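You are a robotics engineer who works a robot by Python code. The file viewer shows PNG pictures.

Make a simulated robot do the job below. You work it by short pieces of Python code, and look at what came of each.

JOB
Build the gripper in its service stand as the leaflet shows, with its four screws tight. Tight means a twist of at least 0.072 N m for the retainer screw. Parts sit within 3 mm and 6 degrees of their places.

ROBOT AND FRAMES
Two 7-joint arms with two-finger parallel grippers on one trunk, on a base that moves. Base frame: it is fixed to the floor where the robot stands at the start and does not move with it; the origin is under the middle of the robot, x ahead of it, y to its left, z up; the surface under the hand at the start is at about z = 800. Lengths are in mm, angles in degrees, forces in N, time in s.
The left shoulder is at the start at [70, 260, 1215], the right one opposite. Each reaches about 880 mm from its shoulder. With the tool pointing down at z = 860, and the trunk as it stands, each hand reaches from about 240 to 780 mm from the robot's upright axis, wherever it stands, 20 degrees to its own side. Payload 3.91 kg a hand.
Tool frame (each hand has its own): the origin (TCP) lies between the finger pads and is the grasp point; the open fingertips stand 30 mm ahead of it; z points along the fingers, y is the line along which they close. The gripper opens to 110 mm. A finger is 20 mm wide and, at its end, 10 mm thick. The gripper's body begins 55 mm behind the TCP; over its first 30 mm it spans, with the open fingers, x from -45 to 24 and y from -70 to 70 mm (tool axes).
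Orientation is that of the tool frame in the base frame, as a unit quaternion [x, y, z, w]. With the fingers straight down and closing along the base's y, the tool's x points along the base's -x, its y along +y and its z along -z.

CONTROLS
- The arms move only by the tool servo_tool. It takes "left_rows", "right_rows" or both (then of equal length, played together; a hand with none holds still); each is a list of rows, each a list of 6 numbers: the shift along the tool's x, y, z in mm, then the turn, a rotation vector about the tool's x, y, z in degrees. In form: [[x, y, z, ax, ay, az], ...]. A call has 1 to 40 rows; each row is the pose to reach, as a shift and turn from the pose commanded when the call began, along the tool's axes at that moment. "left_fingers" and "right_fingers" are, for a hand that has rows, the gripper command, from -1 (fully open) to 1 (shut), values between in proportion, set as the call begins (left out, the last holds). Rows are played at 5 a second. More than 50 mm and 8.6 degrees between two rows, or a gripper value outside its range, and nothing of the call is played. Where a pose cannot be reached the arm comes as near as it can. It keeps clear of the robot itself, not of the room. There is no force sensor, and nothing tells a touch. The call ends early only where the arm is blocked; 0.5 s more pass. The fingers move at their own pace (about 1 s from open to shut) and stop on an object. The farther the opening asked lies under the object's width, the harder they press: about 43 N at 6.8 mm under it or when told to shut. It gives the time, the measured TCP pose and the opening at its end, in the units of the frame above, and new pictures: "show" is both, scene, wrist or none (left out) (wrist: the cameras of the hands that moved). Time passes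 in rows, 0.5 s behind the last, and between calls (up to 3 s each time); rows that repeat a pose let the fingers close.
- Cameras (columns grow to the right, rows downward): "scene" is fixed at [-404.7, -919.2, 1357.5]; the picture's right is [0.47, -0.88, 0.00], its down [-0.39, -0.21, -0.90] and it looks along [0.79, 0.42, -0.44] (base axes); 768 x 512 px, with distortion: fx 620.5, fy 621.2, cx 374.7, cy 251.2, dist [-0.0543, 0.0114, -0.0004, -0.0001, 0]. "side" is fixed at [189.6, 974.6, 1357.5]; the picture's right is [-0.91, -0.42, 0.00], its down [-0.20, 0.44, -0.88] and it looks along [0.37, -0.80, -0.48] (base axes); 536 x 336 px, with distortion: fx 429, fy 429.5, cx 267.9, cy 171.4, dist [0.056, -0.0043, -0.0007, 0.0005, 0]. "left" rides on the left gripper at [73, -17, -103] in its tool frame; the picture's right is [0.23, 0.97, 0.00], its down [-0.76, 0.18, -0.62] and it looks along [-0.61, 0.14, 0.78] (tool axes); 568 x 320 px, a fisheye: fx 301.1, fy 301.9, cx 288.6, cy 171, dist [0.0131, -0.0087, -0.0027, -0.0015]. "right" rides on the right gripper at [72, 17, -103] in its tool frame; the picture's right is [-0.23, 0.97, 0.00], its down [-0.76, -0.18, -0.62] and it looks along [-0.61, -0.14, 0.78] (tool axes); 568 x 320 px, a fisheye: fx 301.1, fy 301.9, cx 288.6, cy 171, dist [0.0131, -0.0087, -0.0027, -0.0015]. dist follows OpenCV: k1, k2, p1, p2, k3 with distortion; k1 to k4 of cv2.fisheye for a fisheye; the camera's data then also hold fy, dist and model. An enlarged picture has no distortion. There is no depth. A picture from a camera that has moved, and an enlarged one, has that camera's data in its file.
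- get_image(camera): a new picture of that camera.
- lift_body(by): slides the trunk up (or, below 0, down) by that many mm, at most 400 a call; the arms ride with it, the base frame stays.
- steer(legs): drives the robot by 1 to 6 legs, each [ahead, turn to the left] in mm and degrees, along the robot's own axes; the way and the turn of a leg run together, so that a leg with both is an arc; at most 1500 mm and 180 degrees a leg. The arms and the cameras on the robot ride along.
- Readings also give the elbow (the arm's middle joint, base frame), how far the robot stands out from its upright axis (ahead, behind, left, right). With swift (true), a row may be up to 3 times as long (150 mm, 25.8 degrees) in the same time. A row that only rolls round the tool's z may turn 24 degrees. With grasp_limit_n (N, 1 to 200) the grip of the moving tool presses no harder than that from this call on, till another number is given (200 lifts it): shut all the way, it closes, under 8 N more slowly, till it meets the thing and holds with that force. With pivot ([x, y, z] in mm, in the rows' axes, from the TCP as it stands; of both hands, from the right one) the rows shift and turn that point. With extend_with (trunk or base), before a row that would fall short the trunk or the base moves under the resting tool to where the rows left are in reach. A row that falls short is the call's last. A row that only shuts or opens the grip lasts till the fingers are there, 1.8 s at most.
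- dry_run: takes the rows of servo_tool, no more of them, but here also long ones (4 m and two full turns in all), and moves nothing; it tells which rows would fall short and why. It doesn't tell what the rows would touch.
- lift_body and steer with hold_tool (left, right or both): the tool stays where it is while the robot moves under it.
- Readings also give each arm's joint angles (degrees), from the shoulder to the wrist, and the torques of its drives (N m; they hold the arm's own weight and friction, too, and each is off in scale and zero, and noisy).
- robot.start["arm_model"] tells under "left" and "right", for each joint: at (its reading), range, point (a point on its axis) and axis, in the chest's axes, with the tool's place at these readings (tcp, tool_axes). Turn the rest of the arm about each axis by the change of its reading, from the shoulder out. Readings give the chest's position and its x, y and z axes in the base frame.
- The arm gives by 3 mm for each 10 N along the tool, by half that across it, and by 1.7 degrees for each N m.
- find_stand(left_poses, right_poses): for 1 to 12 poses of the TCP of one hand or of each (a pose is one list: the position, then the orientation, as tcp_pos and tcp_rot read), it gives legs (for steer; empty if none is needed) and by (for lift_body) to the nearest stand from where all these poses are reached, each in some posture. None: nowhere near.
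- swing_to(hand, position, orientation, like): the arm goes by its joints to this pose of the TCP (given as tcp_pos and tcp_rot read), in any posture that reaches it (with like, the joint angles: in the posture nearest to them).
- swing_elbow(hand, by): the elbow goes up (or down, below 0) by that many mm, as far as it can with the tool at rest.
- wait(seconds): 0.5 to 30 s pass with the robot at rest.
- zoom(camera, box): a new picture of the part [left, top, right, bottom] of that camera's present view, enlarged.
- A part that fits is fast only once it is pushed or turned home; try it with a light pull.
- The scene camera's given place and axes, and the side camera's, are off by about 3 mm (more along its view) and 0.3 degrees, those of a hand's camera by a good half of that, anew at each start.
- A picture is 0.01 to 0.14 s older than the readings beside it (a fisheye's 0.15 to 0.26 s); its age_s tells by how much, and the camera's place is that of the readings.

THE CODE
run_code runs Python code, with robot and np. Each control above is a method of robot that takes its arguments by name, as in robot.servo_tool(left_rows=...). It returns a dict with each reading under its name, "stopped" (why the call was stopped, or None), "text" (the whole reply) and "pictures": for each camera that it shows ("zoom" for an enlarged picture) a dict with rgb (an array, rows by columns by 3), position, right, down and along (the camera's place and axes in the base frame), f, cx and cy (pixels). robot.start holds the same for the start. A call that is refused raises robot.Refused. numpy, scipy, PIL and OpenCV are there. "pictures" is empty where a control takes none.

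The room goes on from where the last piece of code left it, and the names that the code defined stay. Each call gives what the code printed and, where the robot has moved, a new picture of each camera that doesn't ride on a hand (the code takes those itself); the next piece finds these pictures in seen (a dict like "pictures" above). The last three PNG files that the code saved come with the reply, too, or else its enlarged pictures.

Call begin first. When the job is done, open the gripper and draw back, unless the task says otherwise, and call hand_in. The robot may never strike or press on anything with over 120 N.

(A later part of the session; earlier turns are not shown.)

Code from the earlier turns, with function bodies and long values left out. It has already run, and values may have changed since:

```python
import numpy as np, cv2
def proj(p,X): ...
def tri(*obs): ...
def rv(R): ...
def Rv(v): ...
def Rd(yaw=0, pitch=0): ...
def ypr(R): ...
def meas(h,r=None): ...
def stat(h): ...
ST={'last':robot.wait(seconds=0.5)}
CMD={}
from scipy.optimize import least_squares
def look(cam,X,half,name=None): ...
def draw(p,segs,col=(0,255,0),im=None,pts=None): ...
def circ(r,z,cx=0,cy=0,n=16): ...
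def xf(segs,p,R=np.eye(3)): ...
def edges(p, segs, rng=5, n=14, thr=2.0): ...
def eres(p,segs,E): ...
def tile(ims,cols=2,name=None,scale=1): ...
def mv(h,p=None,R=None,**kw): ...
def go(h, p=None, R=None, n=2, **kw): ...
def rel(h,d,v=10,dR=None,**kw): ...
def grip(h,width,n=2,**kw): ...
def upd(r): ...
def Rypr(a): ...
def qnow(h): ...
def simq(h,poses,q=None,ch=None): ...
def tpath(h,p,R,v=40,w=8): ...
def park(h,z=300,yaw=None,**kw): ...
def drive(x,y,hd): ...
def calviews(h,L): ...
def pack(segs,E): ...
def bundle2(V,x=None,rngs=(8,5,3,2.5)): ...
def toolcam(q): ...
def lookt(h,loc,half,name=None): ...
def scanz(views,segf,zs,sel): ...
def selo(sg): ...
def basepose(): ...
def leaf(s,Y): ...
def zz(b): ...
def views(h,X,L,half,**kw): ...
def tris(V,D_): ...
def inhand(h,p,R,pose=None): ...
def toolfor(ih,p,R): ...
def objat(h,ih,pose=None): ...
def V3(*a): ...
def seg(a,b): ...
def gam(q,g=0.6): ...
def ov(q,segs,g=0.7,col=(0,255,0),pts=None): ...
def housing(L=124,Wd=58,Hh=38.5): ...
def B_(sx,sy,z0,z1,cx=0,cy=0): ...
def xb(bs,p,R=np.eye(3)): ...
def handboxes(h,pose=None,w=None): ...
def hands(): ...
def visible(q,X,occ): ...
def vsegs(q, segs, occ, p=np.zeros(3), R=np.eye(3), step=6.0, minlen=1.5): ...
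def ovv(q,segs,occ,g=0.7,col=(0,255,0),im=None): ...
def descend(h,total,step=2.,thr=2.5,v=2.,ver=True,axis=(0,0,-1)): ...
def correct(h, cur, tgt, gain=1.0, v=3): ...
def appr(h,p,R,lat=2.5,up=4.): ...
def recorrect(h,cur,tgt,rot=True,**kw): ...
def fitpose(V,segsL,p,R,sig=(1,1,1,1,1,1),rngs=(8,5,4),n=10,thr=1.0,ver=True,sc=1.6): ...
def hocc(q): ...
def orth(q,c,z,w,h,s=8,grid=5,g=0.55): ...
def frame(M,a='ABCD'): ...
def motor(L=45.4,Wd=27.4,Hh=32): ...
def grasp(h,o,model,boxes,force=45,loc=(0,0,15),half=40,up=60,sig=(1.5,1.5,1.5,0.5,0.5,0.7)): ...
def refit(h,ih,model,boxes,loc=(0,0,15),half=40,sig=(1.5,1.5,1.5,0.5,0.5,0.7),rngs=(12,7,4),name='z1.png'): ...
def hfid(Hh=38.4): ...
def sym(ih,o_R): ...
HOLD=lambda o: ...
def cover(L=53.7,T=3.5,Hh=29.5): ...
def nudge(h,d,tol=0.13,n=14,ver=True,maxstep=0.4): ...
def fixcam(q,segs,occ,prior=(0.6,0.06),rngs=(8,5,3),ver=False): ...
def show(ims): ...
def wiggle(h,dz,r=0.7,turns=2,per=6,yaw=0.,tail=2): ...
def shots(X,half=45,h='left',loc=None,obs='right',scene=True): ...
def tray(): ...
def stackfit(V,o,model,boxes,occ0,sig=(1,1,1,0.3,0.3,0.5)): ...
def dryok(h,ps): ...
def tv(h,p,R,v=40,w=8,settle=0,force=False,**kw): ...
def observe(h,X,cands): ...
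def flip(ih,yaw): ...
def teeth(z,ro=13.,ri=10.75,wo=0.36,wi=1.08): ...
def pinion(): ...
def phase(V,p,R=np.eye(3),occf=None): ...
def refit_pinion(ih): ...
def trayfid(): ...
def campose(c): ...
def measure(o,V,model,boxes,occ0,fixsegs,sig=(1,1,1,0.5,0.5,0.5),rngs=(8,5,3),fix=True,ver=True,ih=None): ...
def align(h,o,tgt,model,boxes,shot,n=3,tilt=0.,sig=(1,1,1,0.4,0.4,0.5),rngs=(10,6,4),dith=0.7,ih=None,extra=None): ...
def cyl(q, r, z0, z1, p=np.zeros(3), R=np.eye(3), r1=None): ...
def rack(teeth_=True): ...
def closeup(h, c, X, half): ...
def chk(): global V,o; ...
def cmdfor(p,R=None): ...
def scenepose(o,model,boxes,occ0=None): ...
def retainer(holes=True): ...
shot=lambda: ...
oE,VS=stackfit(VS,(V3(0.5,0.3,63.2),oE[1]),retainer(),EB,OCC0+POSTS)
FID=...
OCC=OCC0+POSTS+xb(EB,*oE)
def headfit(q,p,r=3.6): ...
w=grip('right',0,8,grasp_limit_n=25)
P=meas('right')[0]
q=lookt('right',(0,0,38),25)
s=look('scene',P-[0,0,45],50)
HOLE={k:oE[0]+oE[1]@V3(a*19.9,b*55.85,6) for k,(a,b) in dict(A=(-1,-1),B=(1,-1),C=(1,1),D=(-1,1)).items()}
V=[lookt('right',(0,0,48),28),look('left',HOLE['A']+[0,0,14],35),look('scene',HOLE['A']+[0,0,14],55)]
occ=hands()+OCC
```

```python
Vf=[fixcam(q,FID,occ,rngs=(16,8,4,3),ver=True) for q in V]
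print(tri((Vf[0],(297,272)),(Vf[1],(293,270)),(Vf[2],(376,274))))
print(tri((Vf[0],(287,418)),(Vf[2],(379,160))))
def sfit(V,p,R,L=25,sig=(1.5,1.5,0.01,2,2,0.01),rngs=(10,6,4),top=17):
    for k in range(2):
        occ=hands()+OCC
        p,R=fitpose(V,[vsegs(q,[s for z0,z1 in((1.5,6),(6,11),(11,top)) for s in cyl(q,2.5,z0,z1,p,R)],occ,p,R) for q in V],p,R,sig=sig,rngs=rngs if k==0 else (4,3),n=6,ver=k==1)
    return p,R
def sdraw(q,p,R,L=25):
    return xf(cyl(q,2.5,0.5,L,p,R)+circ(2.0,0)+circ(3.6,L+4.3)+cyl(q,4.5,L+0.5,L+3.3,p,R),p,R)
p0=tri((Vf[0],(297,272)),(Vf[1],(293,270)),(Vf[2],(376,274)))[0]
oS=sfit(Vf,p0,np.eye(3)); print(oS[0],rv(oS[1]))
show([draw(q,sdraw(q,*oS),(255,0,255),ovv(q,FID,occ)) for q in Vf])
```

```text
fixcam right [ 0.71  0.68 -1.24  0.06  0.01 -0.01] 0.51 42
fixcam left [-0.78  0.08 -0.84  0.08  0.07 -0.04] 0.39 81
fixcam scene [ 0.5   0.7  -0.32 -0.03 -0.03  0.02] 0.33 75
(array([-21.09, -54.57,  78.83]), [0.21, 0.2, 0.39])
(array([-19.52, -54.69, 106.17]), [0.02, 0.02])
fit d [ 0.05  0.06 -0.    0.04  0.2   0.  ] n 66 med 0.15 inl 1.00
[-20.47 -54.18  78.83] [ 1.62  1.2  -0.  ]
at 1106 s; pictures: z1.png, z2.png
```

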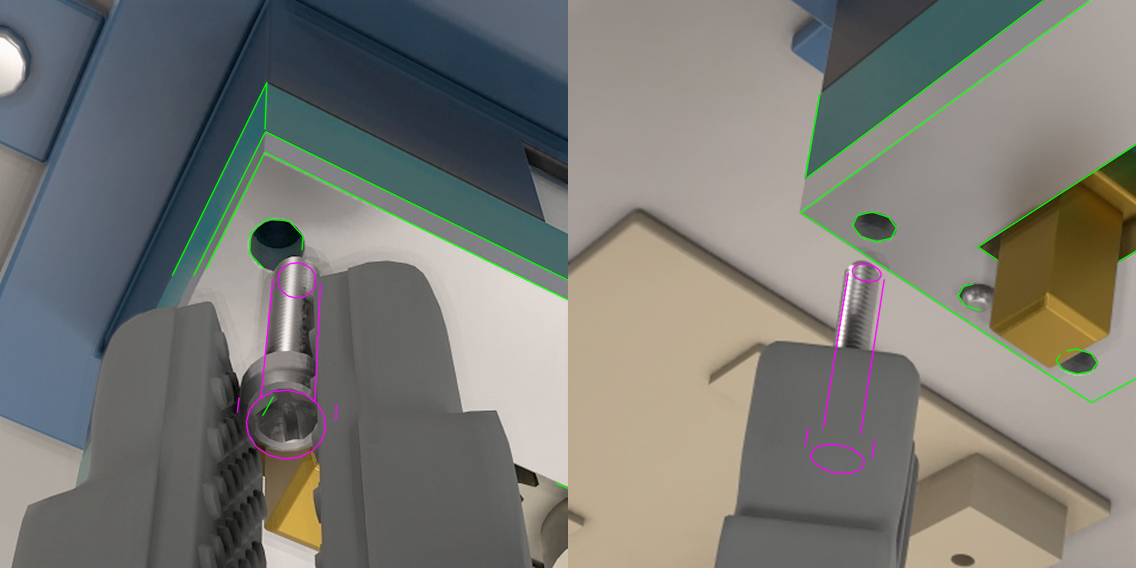

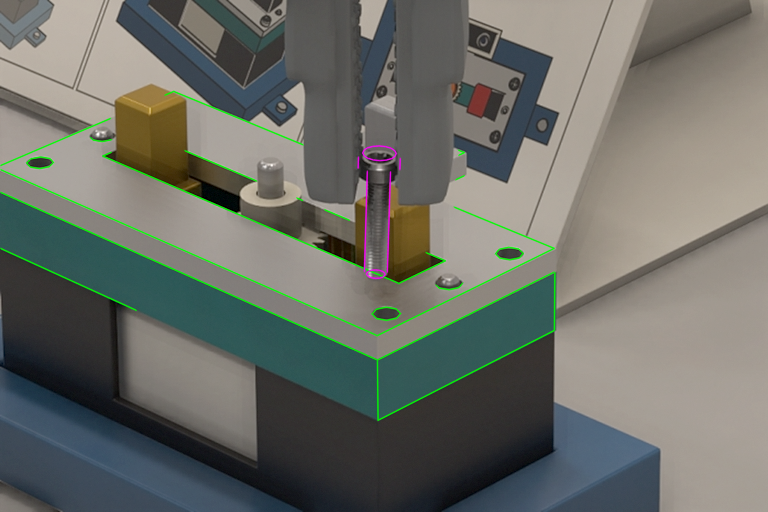

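```python
p,R=oS
for q in Vf:
    sg=vsegs(q,[s for z0,z1 in((1.5,6),(6,11),(11,17)) for s in cyl(q,2.5,z0,z1,p,R)],hands()+OCC,p,R)
    E=edges(q,xf(sg,p,R),8,6,1.0); print(q['cam'],len(sg),len(E),np.round(eres(q,xf(sg,p,R),E),1))
def crop(q,X,half,im=None,out=400):
    uv=proj(q,X)[0]; s=half/np.linalg.norm(np.asarray(X)-q['position'])*q['f']; k=out/(2*s)
    M=np.array([[k,0,out/2-k*uv[0]],[0,k,out/2-k*uv[1]]]); c=dict(q); c.pop('_g',None)
    c['rgb']=cv2.warpAffine(q['rgb'] if im is None else im,M,(out,out),flags=cv2.INTER_CUBIC); c['f']=q['f']*k
    if 'fy' in q: c['fy']=q['fy']*k
    c['cx']=k*q['cx']+M[0,2]; c['cy']=k*q['cy']+M[1,2]; return c
C=[crop(q,p,14,out=500) for q in Vf]
tile([ov(c,sdraw(c,p,R,24)+xf(circ(3.1,0),HOLE['A']),0.8,(255,0,255)) for c in C],3,'z1.png')
```

```text
right 3 18 [-0.1  0.1  0.2 -0.  -0.2 -0.3 -0.6 -0.3 -0.3 -0.1 -0.1 -0.1 -0.2 -0.  -0.  -0.3  0.1 -0.3]
left 4 24 [ 0.  -0.1  0.  -0.   4.6  4.6 -4.4 -4.7 -4.5 -4.4 -4.5 -4.3  4.8  4.9  4.9  5.   5.   5.1 -4.5 -4.4 -4.6 -4.3 -4.4 -4.1]
scene 6 36 [ 0.4  0.4  0.4  0.3  0.2  0.1 -7.4 -7.4 -0.  -0.  -0.   0.   0.1  0.1  0.3  0.3  0.3  0.3  0.   0.1  0.1 -0.1 -0.3  0.   0.1 -0.   0.  -4.9  0.5  0.6  0.1
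  0.1  0.1  0.1  0.2 -0.9]
at 1106 s; pictures: z1.png
```

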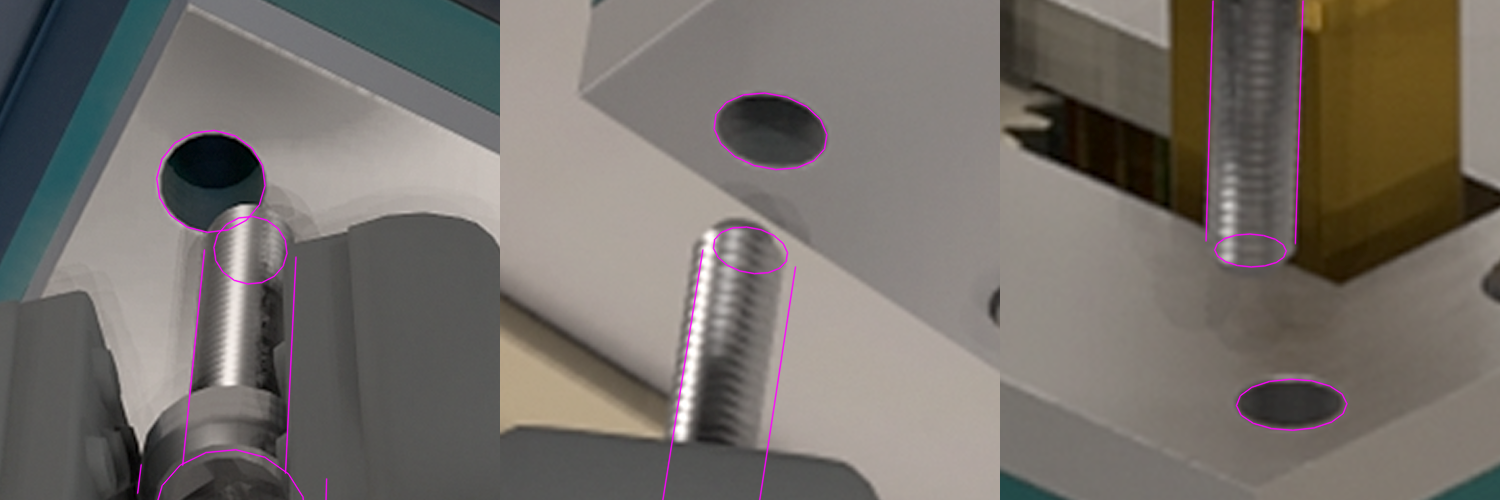

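```python
def axisfit(obs,p0,L=28):
    # obs: list of (view,[uv,...]) on the axis' image; returns xy at p0.z and direction
    def f(x):
        a=V3(x[0],x[1],p0[2]); b=a+V3(x[2],x[3],1)*L; r=[]
        for q,us in obs:
            A,B=proj(q,[a,b]); n=np.array([-(B-A)[1],(B-A)[0]]); n/=np.linalg.norm(n); k=np.linalg.norm(a-q['position'])/q['f']
            r+=[(np.array(u)-A)@n*k for u in us]
        return np.r_[r,x[2]*0.5,x[3]*0.5]
    s=least_squares(f,[p0[0],p0[1],0,0]); d=V3(s.x[2],s.x[3],1); print('axis res',s.fun.round(2)); return V3(s.x[0],s.x[1],p0[2]),d/np.linalg.norm(d)
a,d=axisfit([(C[0],[(250,250),(236,440)]),(C[1],[(239,250),(215,435)]),(C[2],[(251,245),(258,5)]),(Vf[2],[(379,160)]),(Vf[0],[(287,418)])],V3(-21,-54.5,78.4))
print(a,d,np.degrees(d[:2])); cp=campose(Vf[0]); print('tool',cp[0],ypr(cp[1]),'tip in tool',cp[1].T@(a-cp[0]),cp[1].T@d, CMD['right'][0])
```

```text
axis res [-0.13 -0.01  0.01  0.05  0.11  0.06  0.03 -0.05  0.02 -0.01]
[-20.94 -54.52  78.4 ] [ 0.04 -0.01  1.  ] [ 2.4  -0.71]
tool [-19.65 -55.04 130.99] [39.84 -0.31 -0.16] tip in tool [ 0.37  1.37 52.59] [-0.02 -0.04 -1.  ] [-19.18 -56.05 131.26]
at 1106 s; pictures: none, as the robot has not moved
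```

```python
def upright(d):
    ax=np.cross(d,[0,0,1.]); s=np.linalg.norm(ax); return Rv(ax/max(s,1e-9)*np.degrees(np.arcsin(s)))
def tipto(h,a,d,tgt,g=1.,v=2):
    dR=Rv(rv(upright(d))*g); p,R=CMD[h]; mv(h,np.asarray(tgt,float)+dR@(p-a),dR@R,v=v,free=False)
def sshot(H,dz=3,h='right',obs='left',half=14,loc=(0,0,48),scene=True):
    V=[lookt(h,loc,28),look(obs,H+[0,0,10],32)]+([look('scene',H+[0,0,10],55)] if scene else [])
    occ=hands()+OCC; Vf=[fixcam(q,FID,occ,rngs=(16,8,4,3)) for q in V]
    C=[crop(q,H+[0,0,dz],half,out=500) for q in Vf]
    sg=lambda c:xf(circ(3.1,0),H)+xf(cyl(c,2.5,0.5,22,H)+circ(2.0,0),H+[0,0,dz])
    tile([ov(c,sg(c),0.8,(255,0,255)) for c in C],3,'z1.png'); return Vf,C
tipto('right',a,d,HOLE['A']+[0,0,3]); Vf,C=sshot(HOLE['A'],3)
```

```text
at 1107 s; pictures: scene, side, z1.png
```

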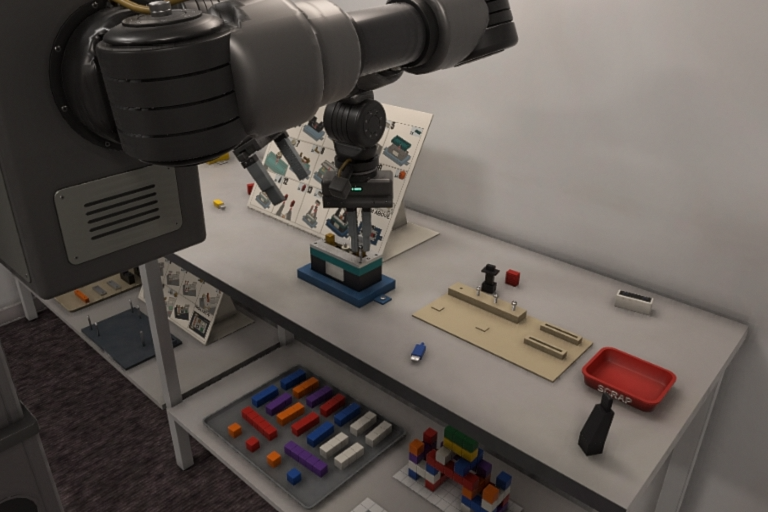

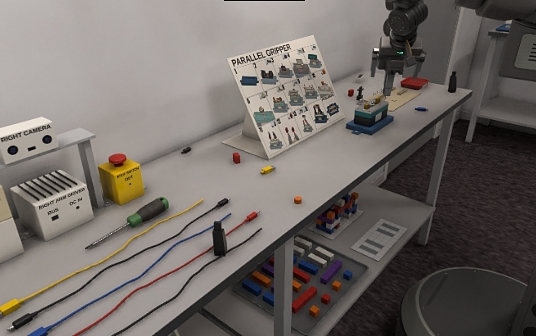

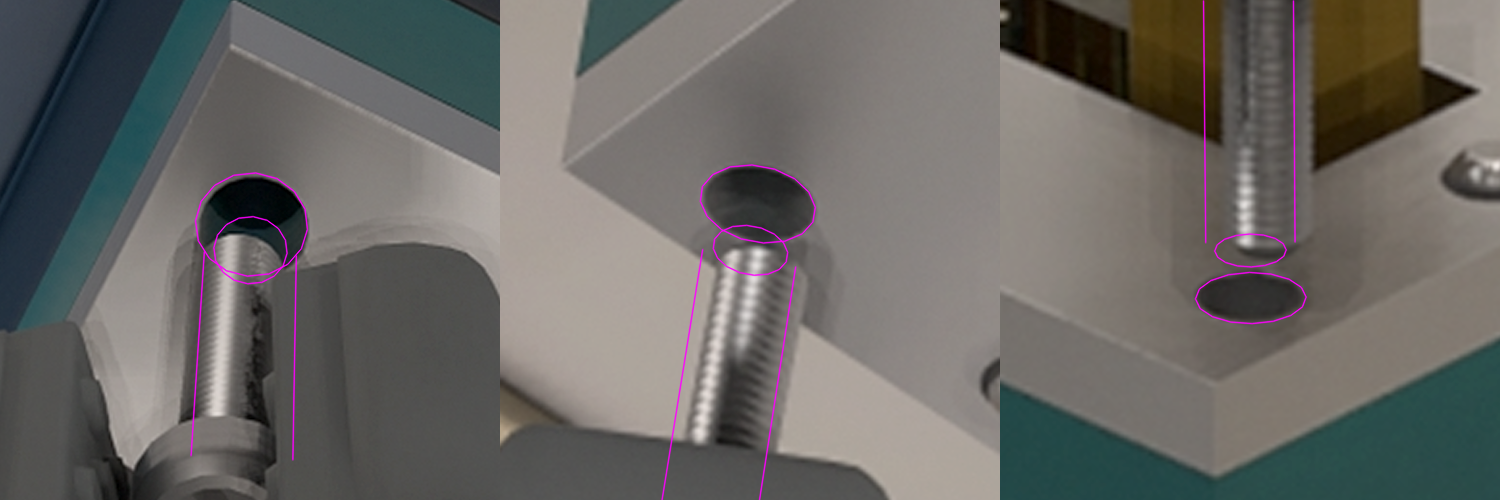

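```python
a,d=axisfit([(C[0],[(238,256),(230,410)]),(C[1],[(259,300),(236,430)]),(C[2],[(267.5,235),(268,5)])],HOLE['A']+[0,0,3.6])
print(a-HOLE['A'],np.degrees(d[:2])); cp=campose(Vf[0]); print('tool',cp[0]-CMD['right'][0],ypr(cp[1]),ypr(CMD['right'][1]),'tip in tool',cp[1].T@(a-cp[0]), meas('right')[0]-CMD['right'][0])
e=HOLE['A']-a; rel('right',(e[0]*0.8,e[1]*0.8,-1.5),v=1); Vf,C=sshot(HOLE['A'],2)
```

```text
axis res [-0.02 -0.09 -0.01  0.05  0.02  0.1  -0.   -0.  ]
[ 1.19 -0.2   3.6 ] [-0.29 -0.5 ]
tool [0.3  0.25 0.59] [39.83  1.37 -1.92] [40.03  1.38 -2.09] tip in tool [-0.03  1.24 52.9 ] [ 0.12 -0.29  0.93]
at 1109 s; pictures: scene, side, z1.png
```

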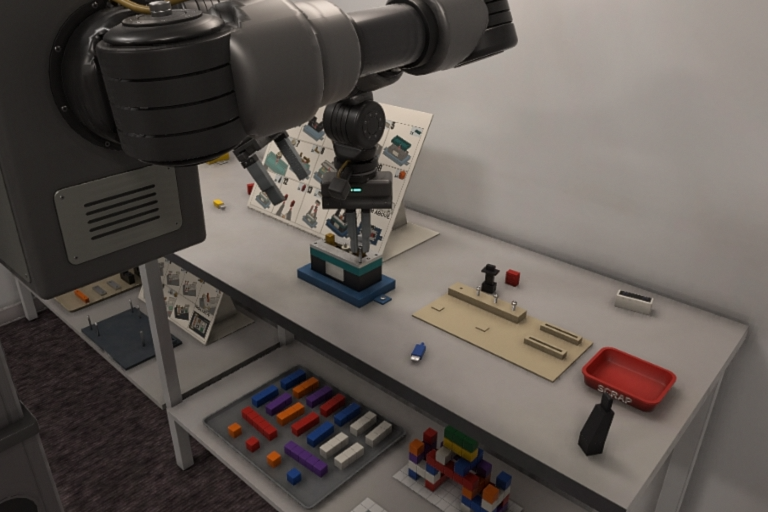

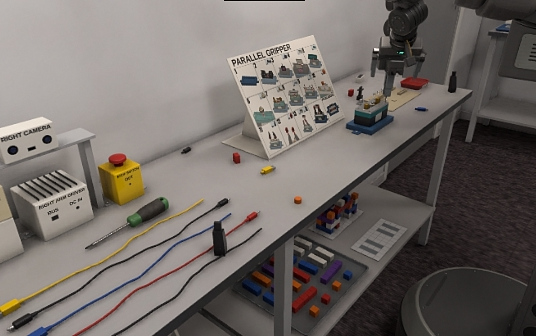

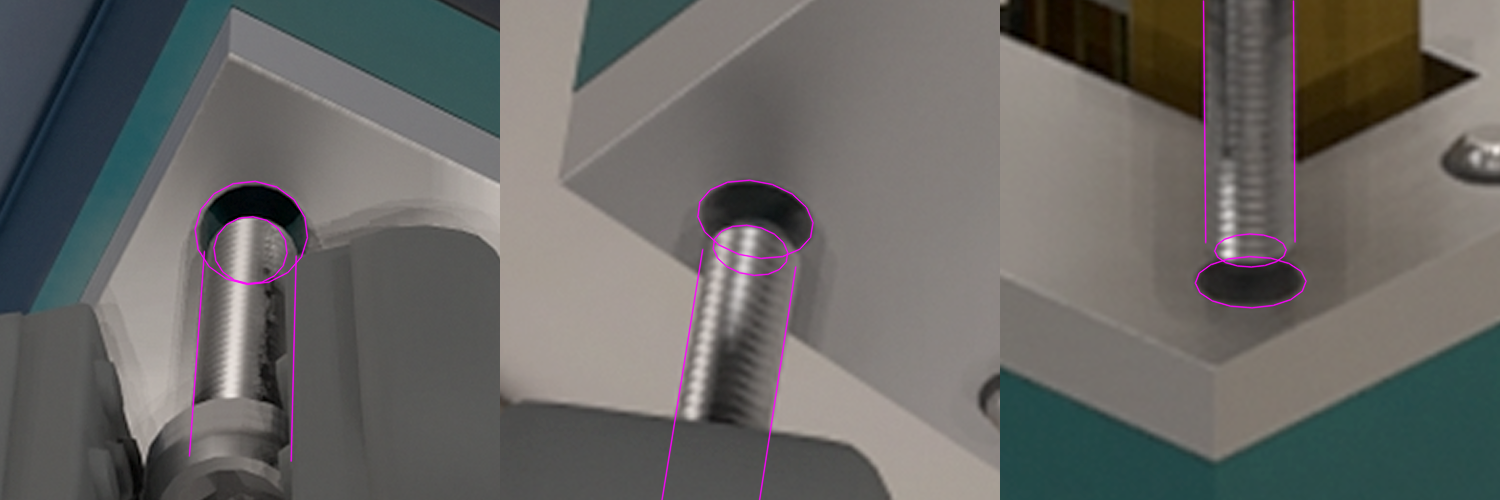

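```python
descend('right',12,step=3,thr=2.2,v=1.5); Vf,C=sshot(HOLE['A'],2,half=20)
print(campose(Vf[0])[0]-CMD['right'][0])
```

```text
descend [(3, 0.3, -1.2, 0.9), (6, 0.8, -0.9, 0.0), (9, -0.2, 0.4, 0.0), (12, -0.8, 1.2, -0.1)] tilt [ 0.09  0.13 -0.23]
[-0.51  0.46 -0.26]
at 1113 s; pictures: scene, side, z1.png
```

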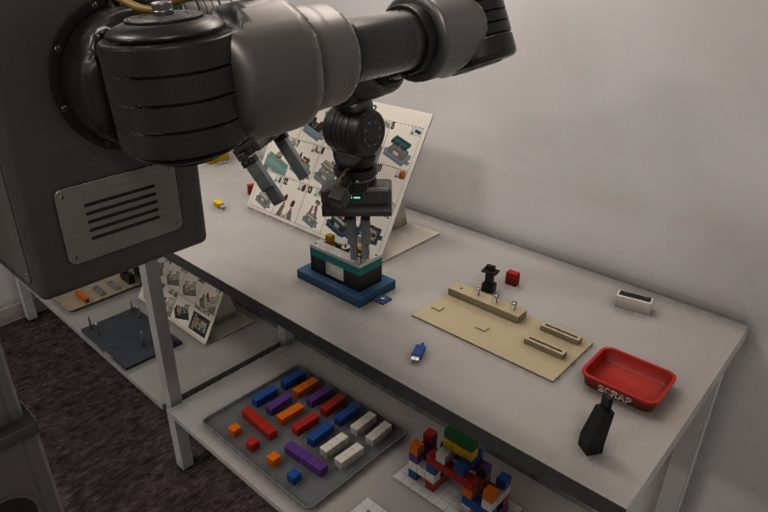

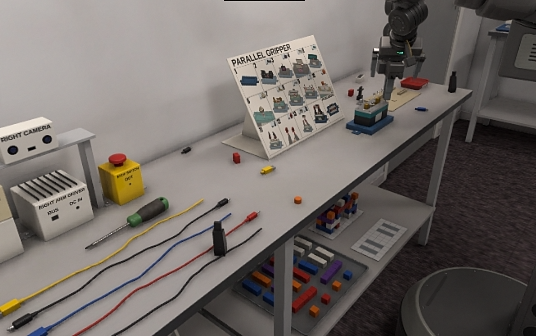

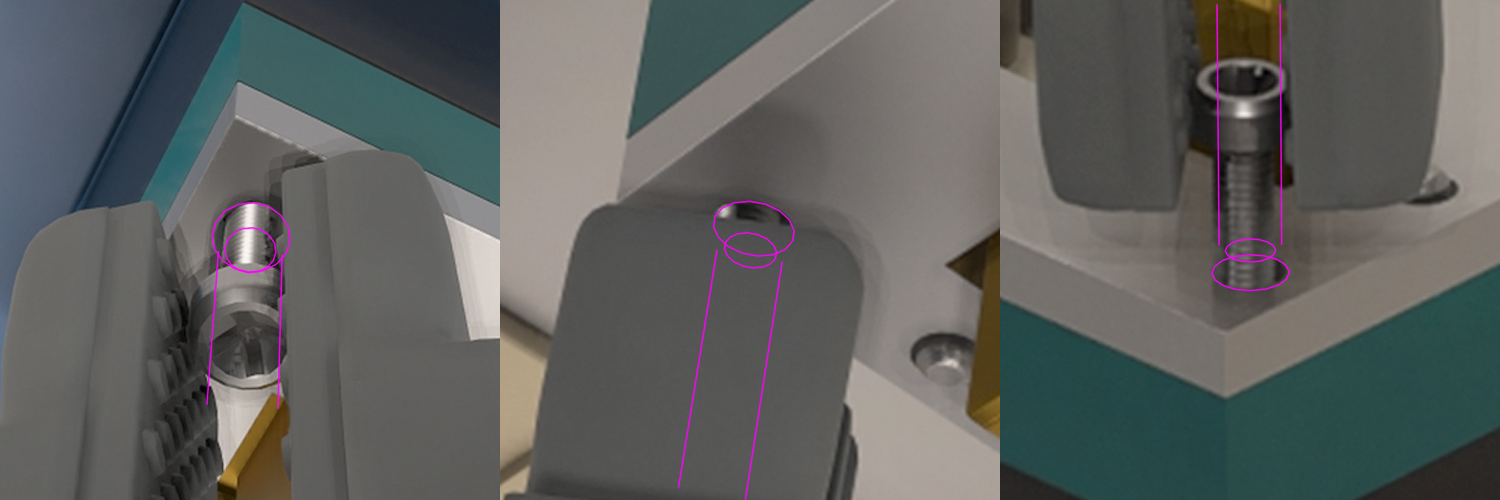

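```python
rel('right',(0.3,-0.3,0),v=1)
descend('right',8,step=2,thr=2.0,v=1.5); Vf,C=sshot(HOLE['A'],2,half=20); a1=tile([gam(c,0.8) for c in C],3)
grip('right',14,4); rel('right',(0,0,25),v=5)
Vf,C=sshot(HOLE['A'],2,half=20,loc=(0,0,55)); tile([a1,tile([gam(c,0.8) for c in C],3)],1,'z1.png')
```

```text
descend [(2, 0.8, 0.8, 0.2), (4, 0.8, 0.6, -0.7), (6, -0.4, 0.4, 1.6), (8, 0.3, 0.4, 0.4)] tilt [ 0.03  0.23 -0.23]
at 1120 s; pictures: scene, side, z1.png
```

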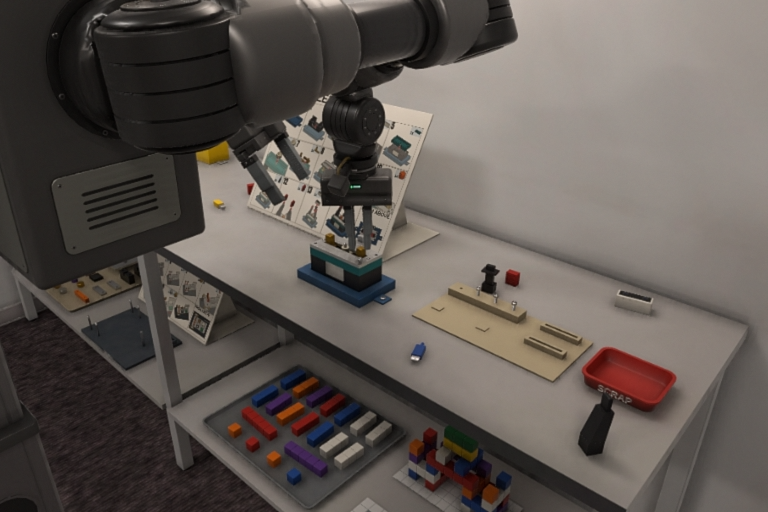

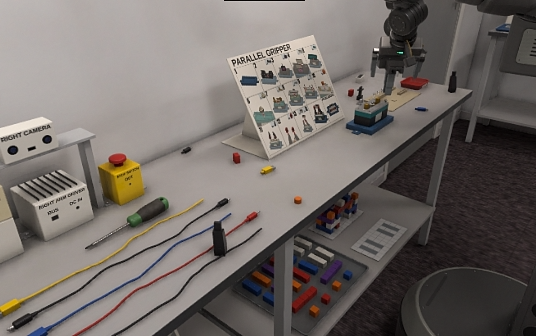

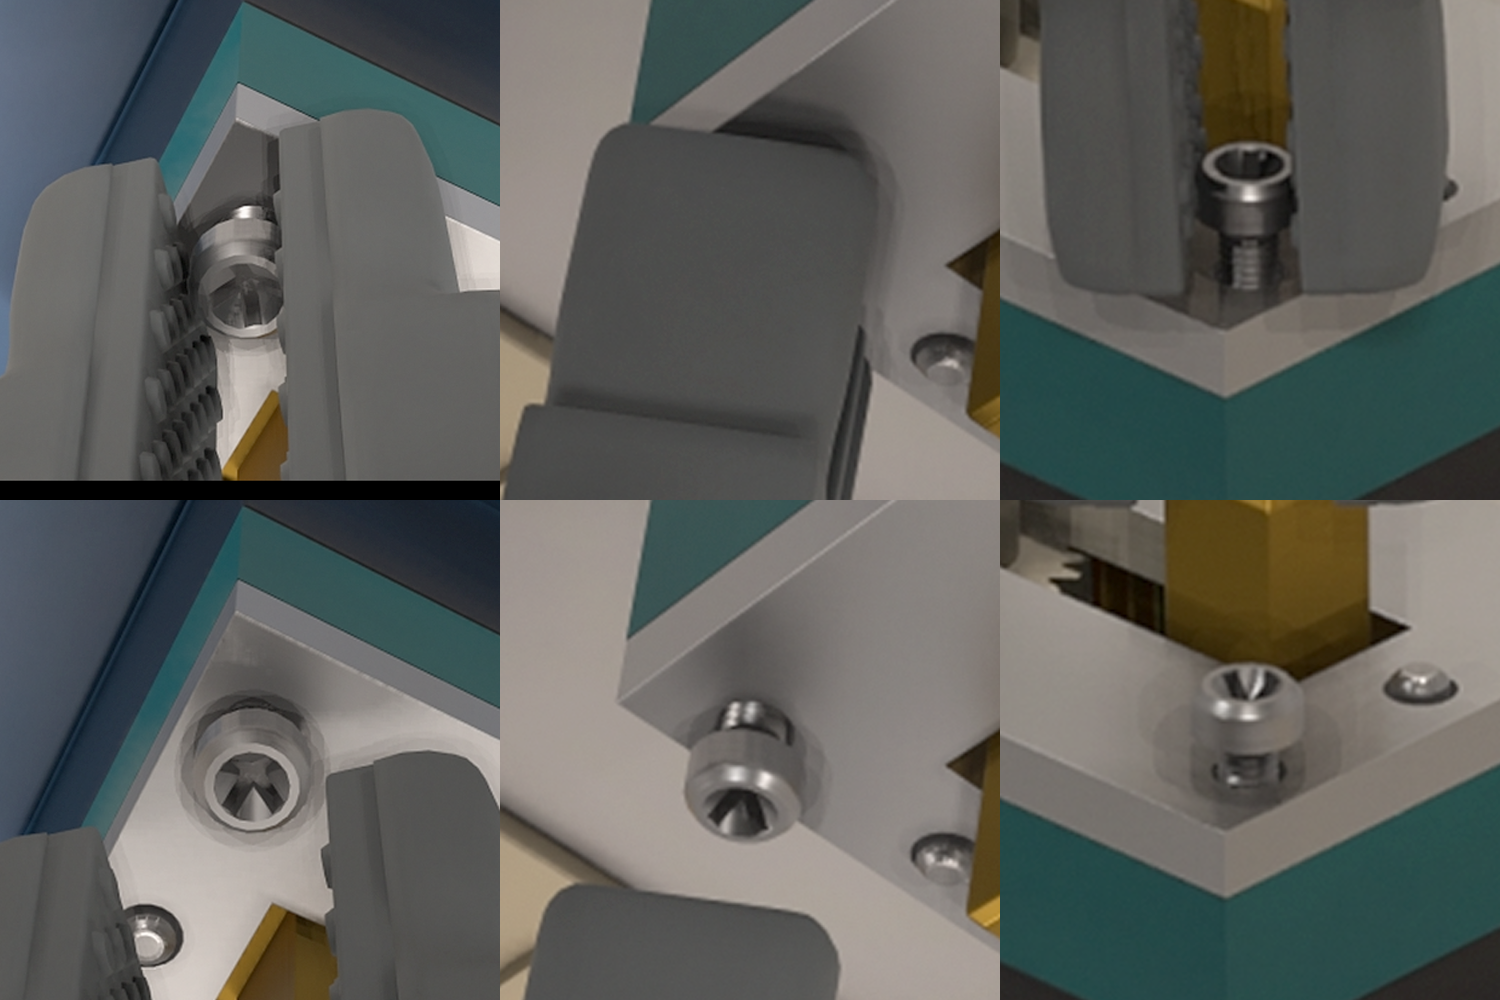

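```python
def headpose(V,p,r=3.55):
    return fitpose(V,circ(r,0,0,0,12),p,np.eye(3),sig=(1.5,1.5,3,.01,.01,.01),rngs=(8,5,3),n=3,ver=True)[0]
print(tri((C[0],(252,290)),(C[1],(243,312)),(C[2],(248,183))))
mv('right',CMD['right'][0]+[0,0,45])
def pickscrew(y,x=102.4):
    tv('right',V3(x,y,175),Rd(90),width=24); mv('right',V3(x,y,90),Rd(90)); go('right',V3(x,y,72),Rd(90),n=2,v=8)
    mv('right',V3(x,y,58),Rd(90),v=3,free=False)
    q=lookt('right',(0,0,28),18); s=look('scene',(x,y,30),50)
    tp,tR=q['tool']; print(meas('right')[0]-CMD['right'][0])
    tile([ov(q,xf(circ(3.6,24.7)+[seg((0,0,24.7),(0,0,40))],tp,tR),0.8),gam(s,0.8)],2,'z1.png')
pickscrew(-218.9)
```

```text
(array([-19.05, -55.7 ,  77.14]), [0.1, 0.09, 0.05])
[0.15 1.38 0.4 ]
at 1128 s; pictures: scene, side, z1.png
```

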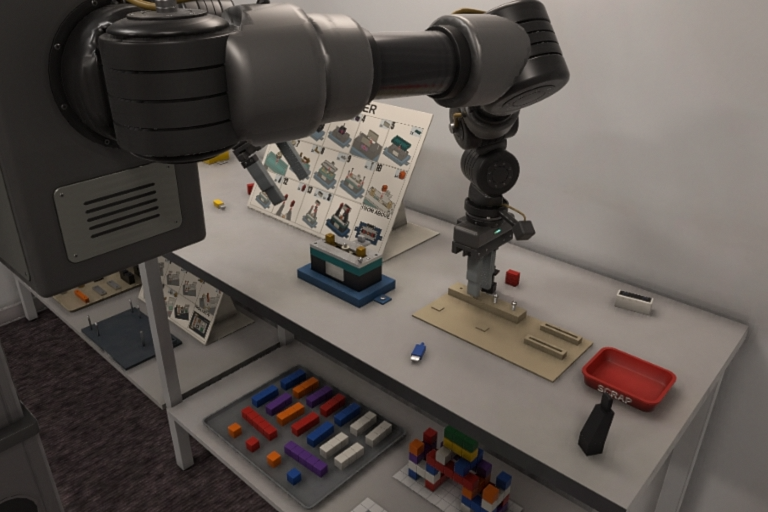

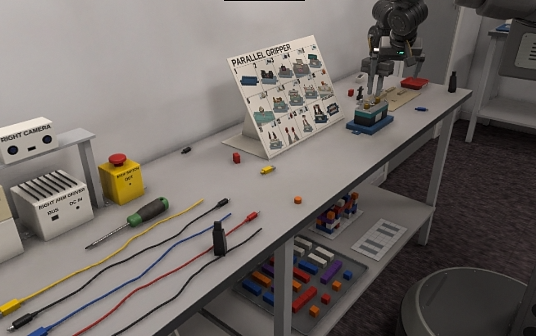

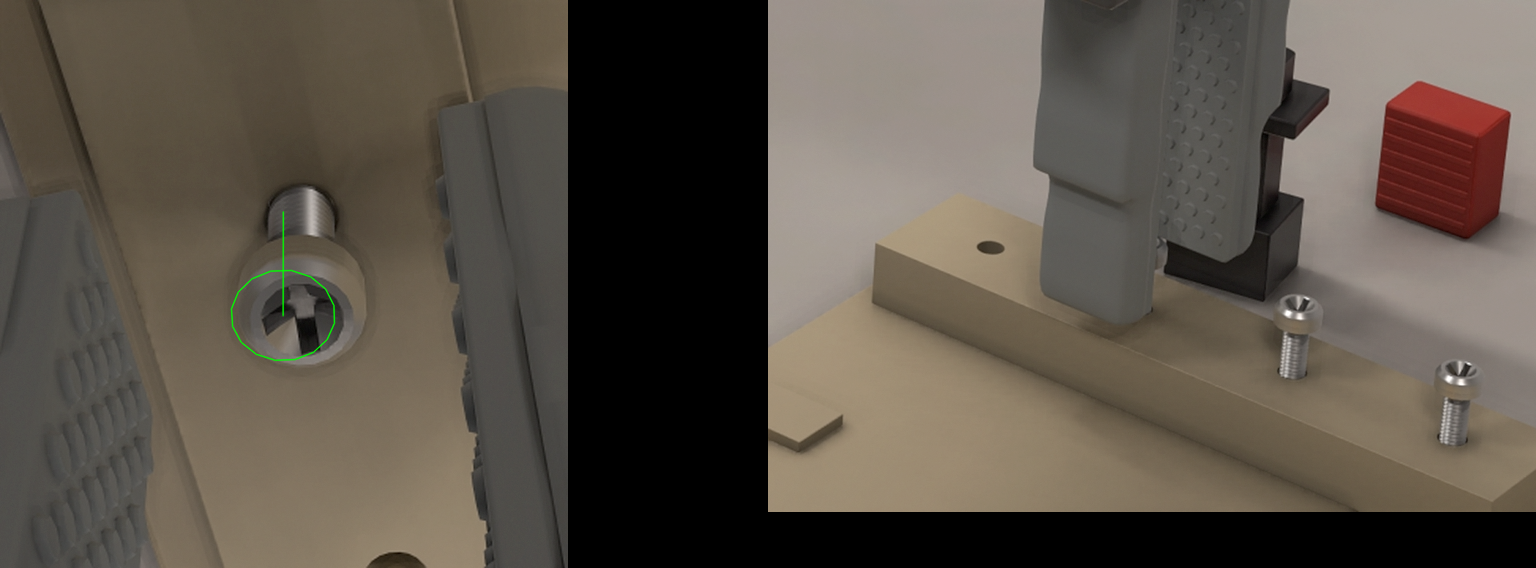

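```python
def headoff():
    q=lookt('right',(0,0,28),18); tp,tR=q['tool']; c=fitpose([q],circ(3.55,0,0,0,12),tp+tR@V3(0,0.5,24.7),np.eye(3),sig=(1.5,1.5,0.1,.01,.01,.01),rngs=(20,10,5),n=3,ver=False)[0]
    return tR.T@(c-tp),ov(q,xf(circ(3.55,0),c),0.8)
rel('right',(-1.0,0,0),v=1); e,im=headoff(); print(e)
print(grip('right',0,8,grasp_limit_n=25)); e,im2=headoff(); print(e)
rel('right',(0,0,8),v=2); rel('right',(0,0,14),v=3); rel('right',(0,0,95),v=20); print(ST['last']['right_width'])
H=HOLE['B']; tv('right',H+[0,0,100],Rd(140)); go('right',H+[0,0,62],Rd(140),n=2,v=10); rel('right',(0,0,-5),v=2)
Vf,C=sshot(H,4); tile([im,im2],2,'z2.png')
```

```text
[-0.22  1.36 24.7 ]
8.3
[-0.36  0.17 24.69]
8.3
at 1143 s; pictures: scene, side, z1.png, z2.png
```

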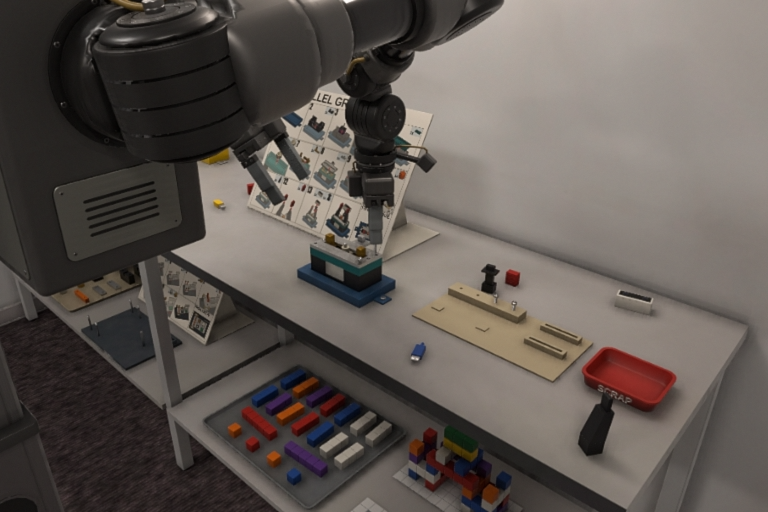

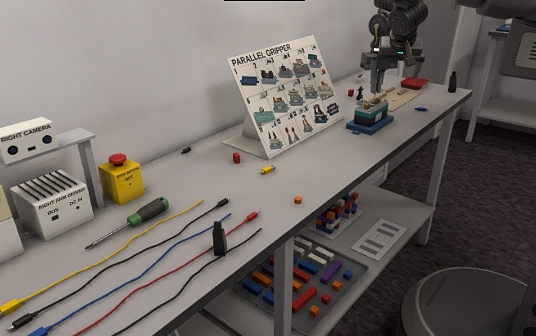

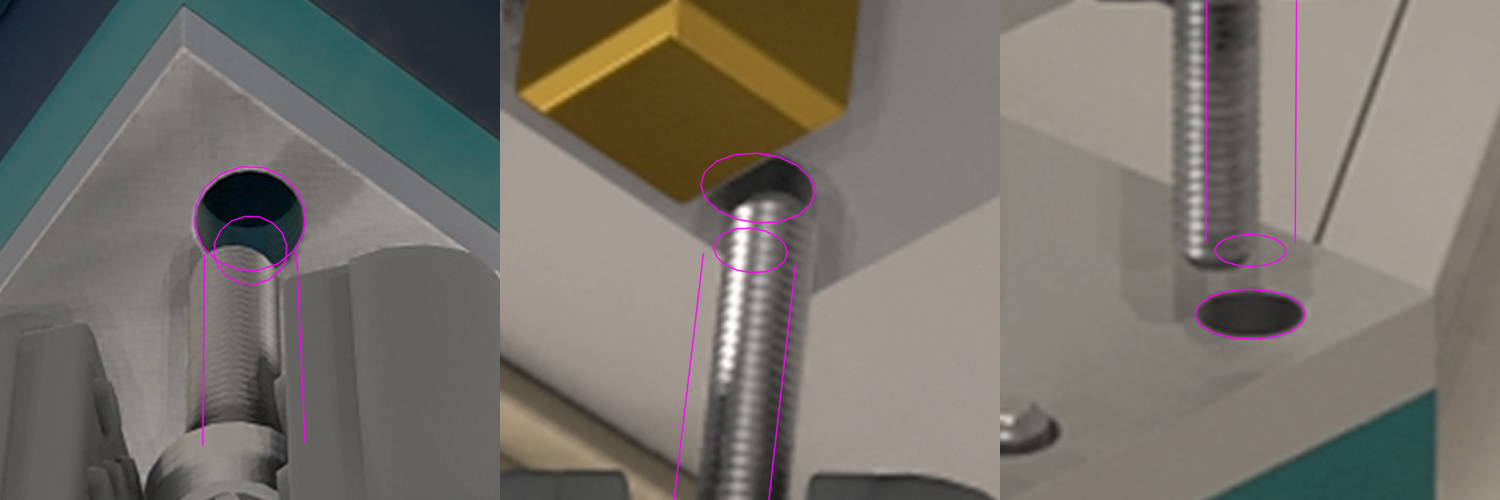

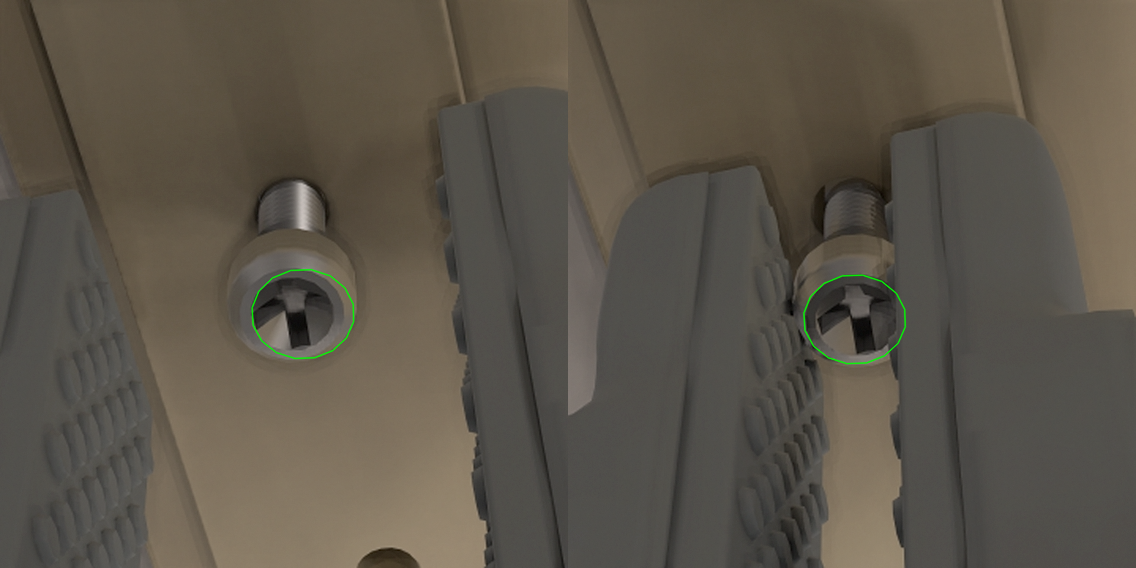

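```python
a,d=axisfit([(C[0],[(237,300),(238,420)]),(C[1],[(267,260),(247.5,460)]),(C[2],[(215.5,240),(217,10)])],H+[0,0,3.6])
print(a-H,np.degrees(d[:2])); cp=campose(Vf[0]); print('tool',cp[0]-CMD['right'][0],'tip in tool',cp[1].T@(a-cp[0]), meas('right')[0]-CMD['right'][0])
e=H-a; rel('right',(e[0]*0.9,e[1]*0.9,-1.5),v=1); Vf,C=sshot(H,2)
```

```text
axis res [-0.07 -0.15 -0.05 -0.17  0.    0.01  0.    0.  ]
[-0.59  2.09  3.6 ] [0.31 0.14]
tool [ 0.03  2.37 -0.35] tip in tool [-0.39  0.45 53.05] [ 0.    1.64 -0.58]
at 1144 s; pictures: scene, side, z1.png
```

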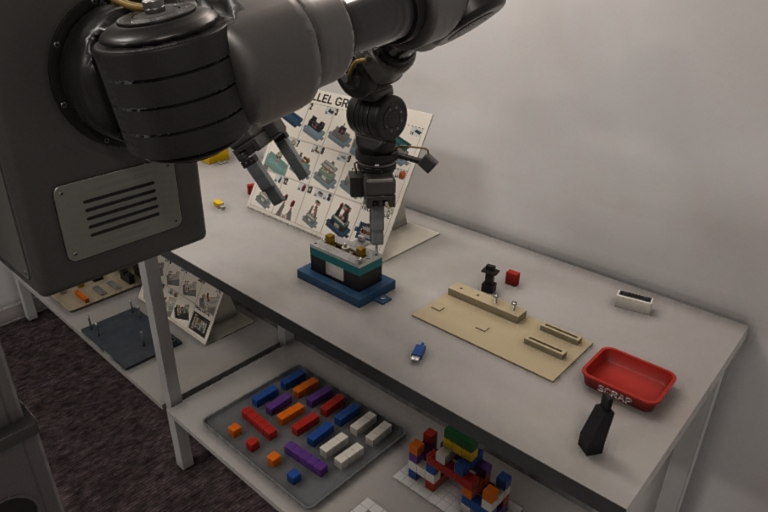

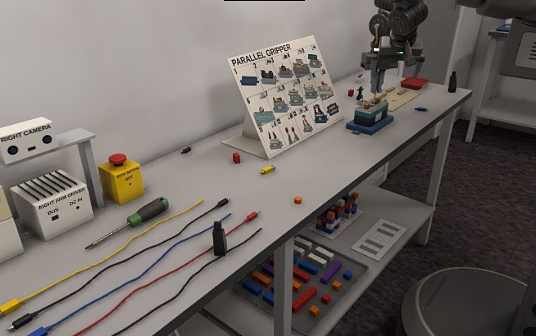

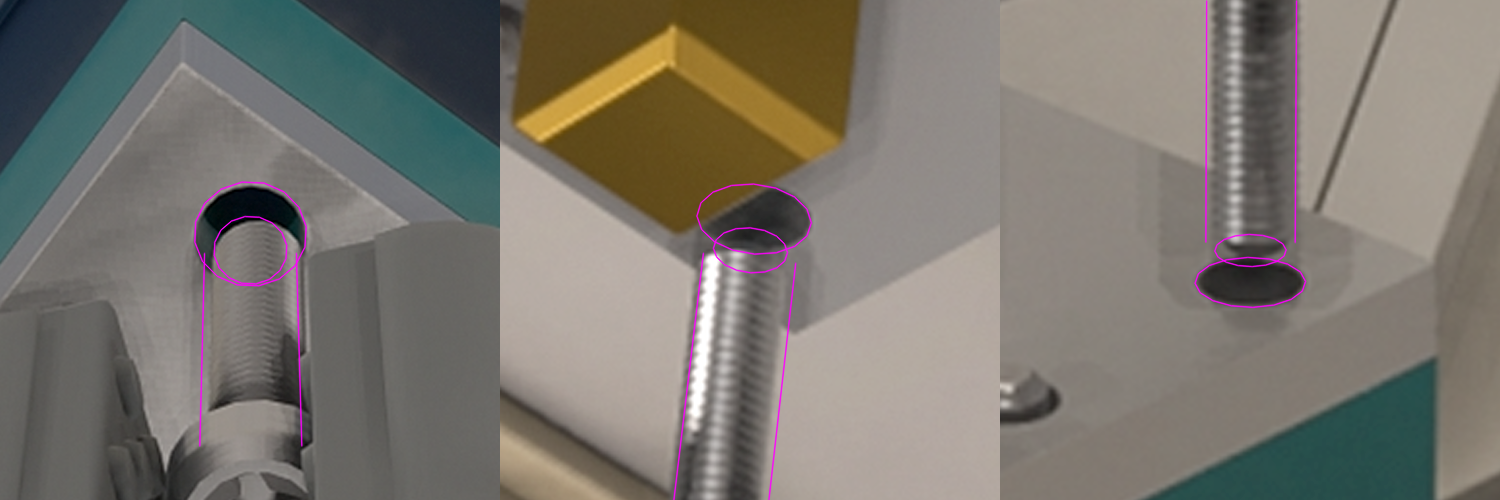

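```python
rel('right',(0.3,0.25,-1),v=1)
descend('right',6,step=3,thr=2.2,v=1.5); Vf,C=sshot(H,2,half=20); print(campose(Vf[0])[0]-CMD['right'][0])
```

```text
descend [(3, -1.9, 0.5, -0.4), (6, -1.2, -0.3, 0.5)] tilt [-0.22  0.05 -0.11]
[-0.11  0.81  1.35]
at 1147 s; pictures: scene, side, z1.png
```

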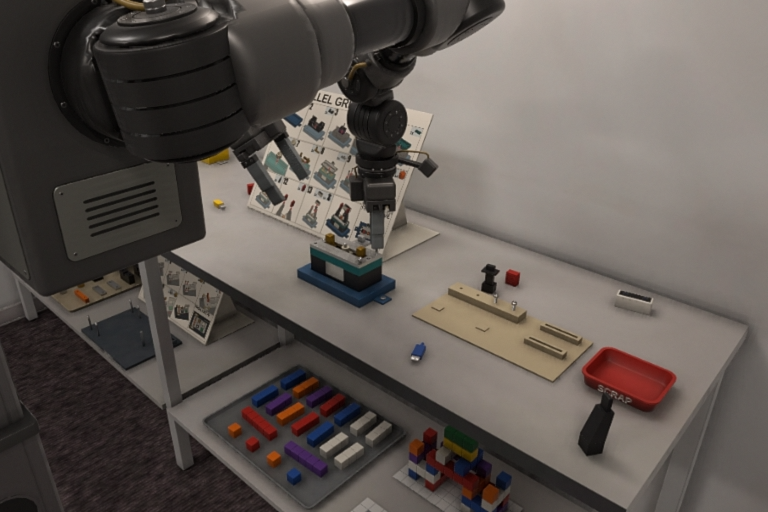

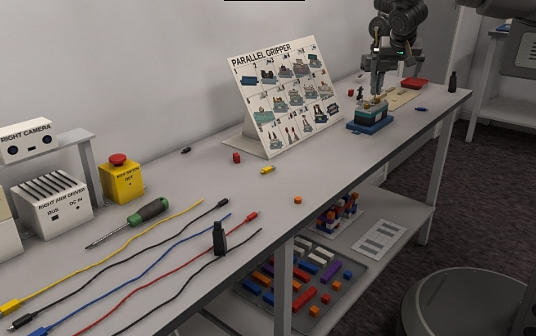

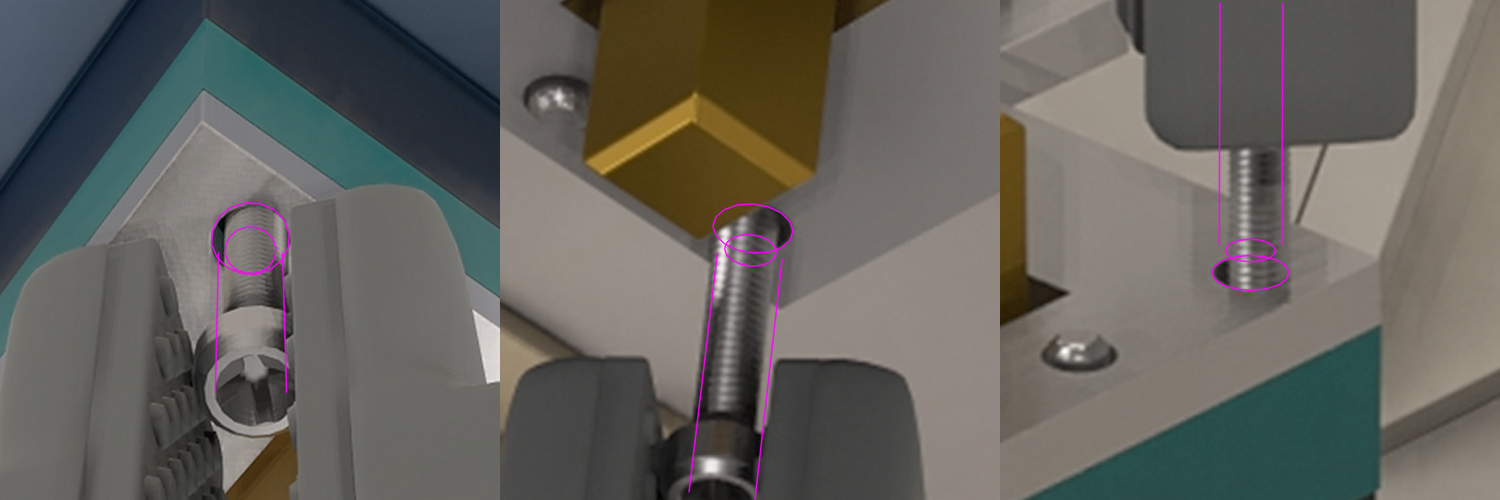

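```python
rel('right',(0,0.5,0),v=1)
dn=descend('right',13,step=2.6,thr=2.2,v=1.5); Vf,C=sshot(H,2,half=20); a1=tile([gam(c,0.8) for c in C],3)
cp=campose(Vf[0]); print(cp[0]-CMD['right'][0], cp[0]-H)
if dn>12 and cp[0][2]-H[2]<37.5:
    grip('right',14,4); rel('right',(0,0,25),v=5)
    Vf,C=sshot(H,2,half=20,loc=(0,0,55)); tile([a1,tile([gam(c,0.8) for c in C],3)],1,'z1.png')
```

```text
descend [(2.6, 0.1, 0.5, 0.3), (5.2, -0.8, 1.2, 0.6), (7.8, -0.6, 1.0, 1.7), (10.4, -0.2, 0.9, 1.1), (13.0, -1.9, 0.4, 0.0)] tilt [-0.22  0.05 -0.11]
[-0.3   1.07 -0.08] [ 0.53 -0.06 35.42]
at 1155 s; pictures: scene, side, z1.png
```

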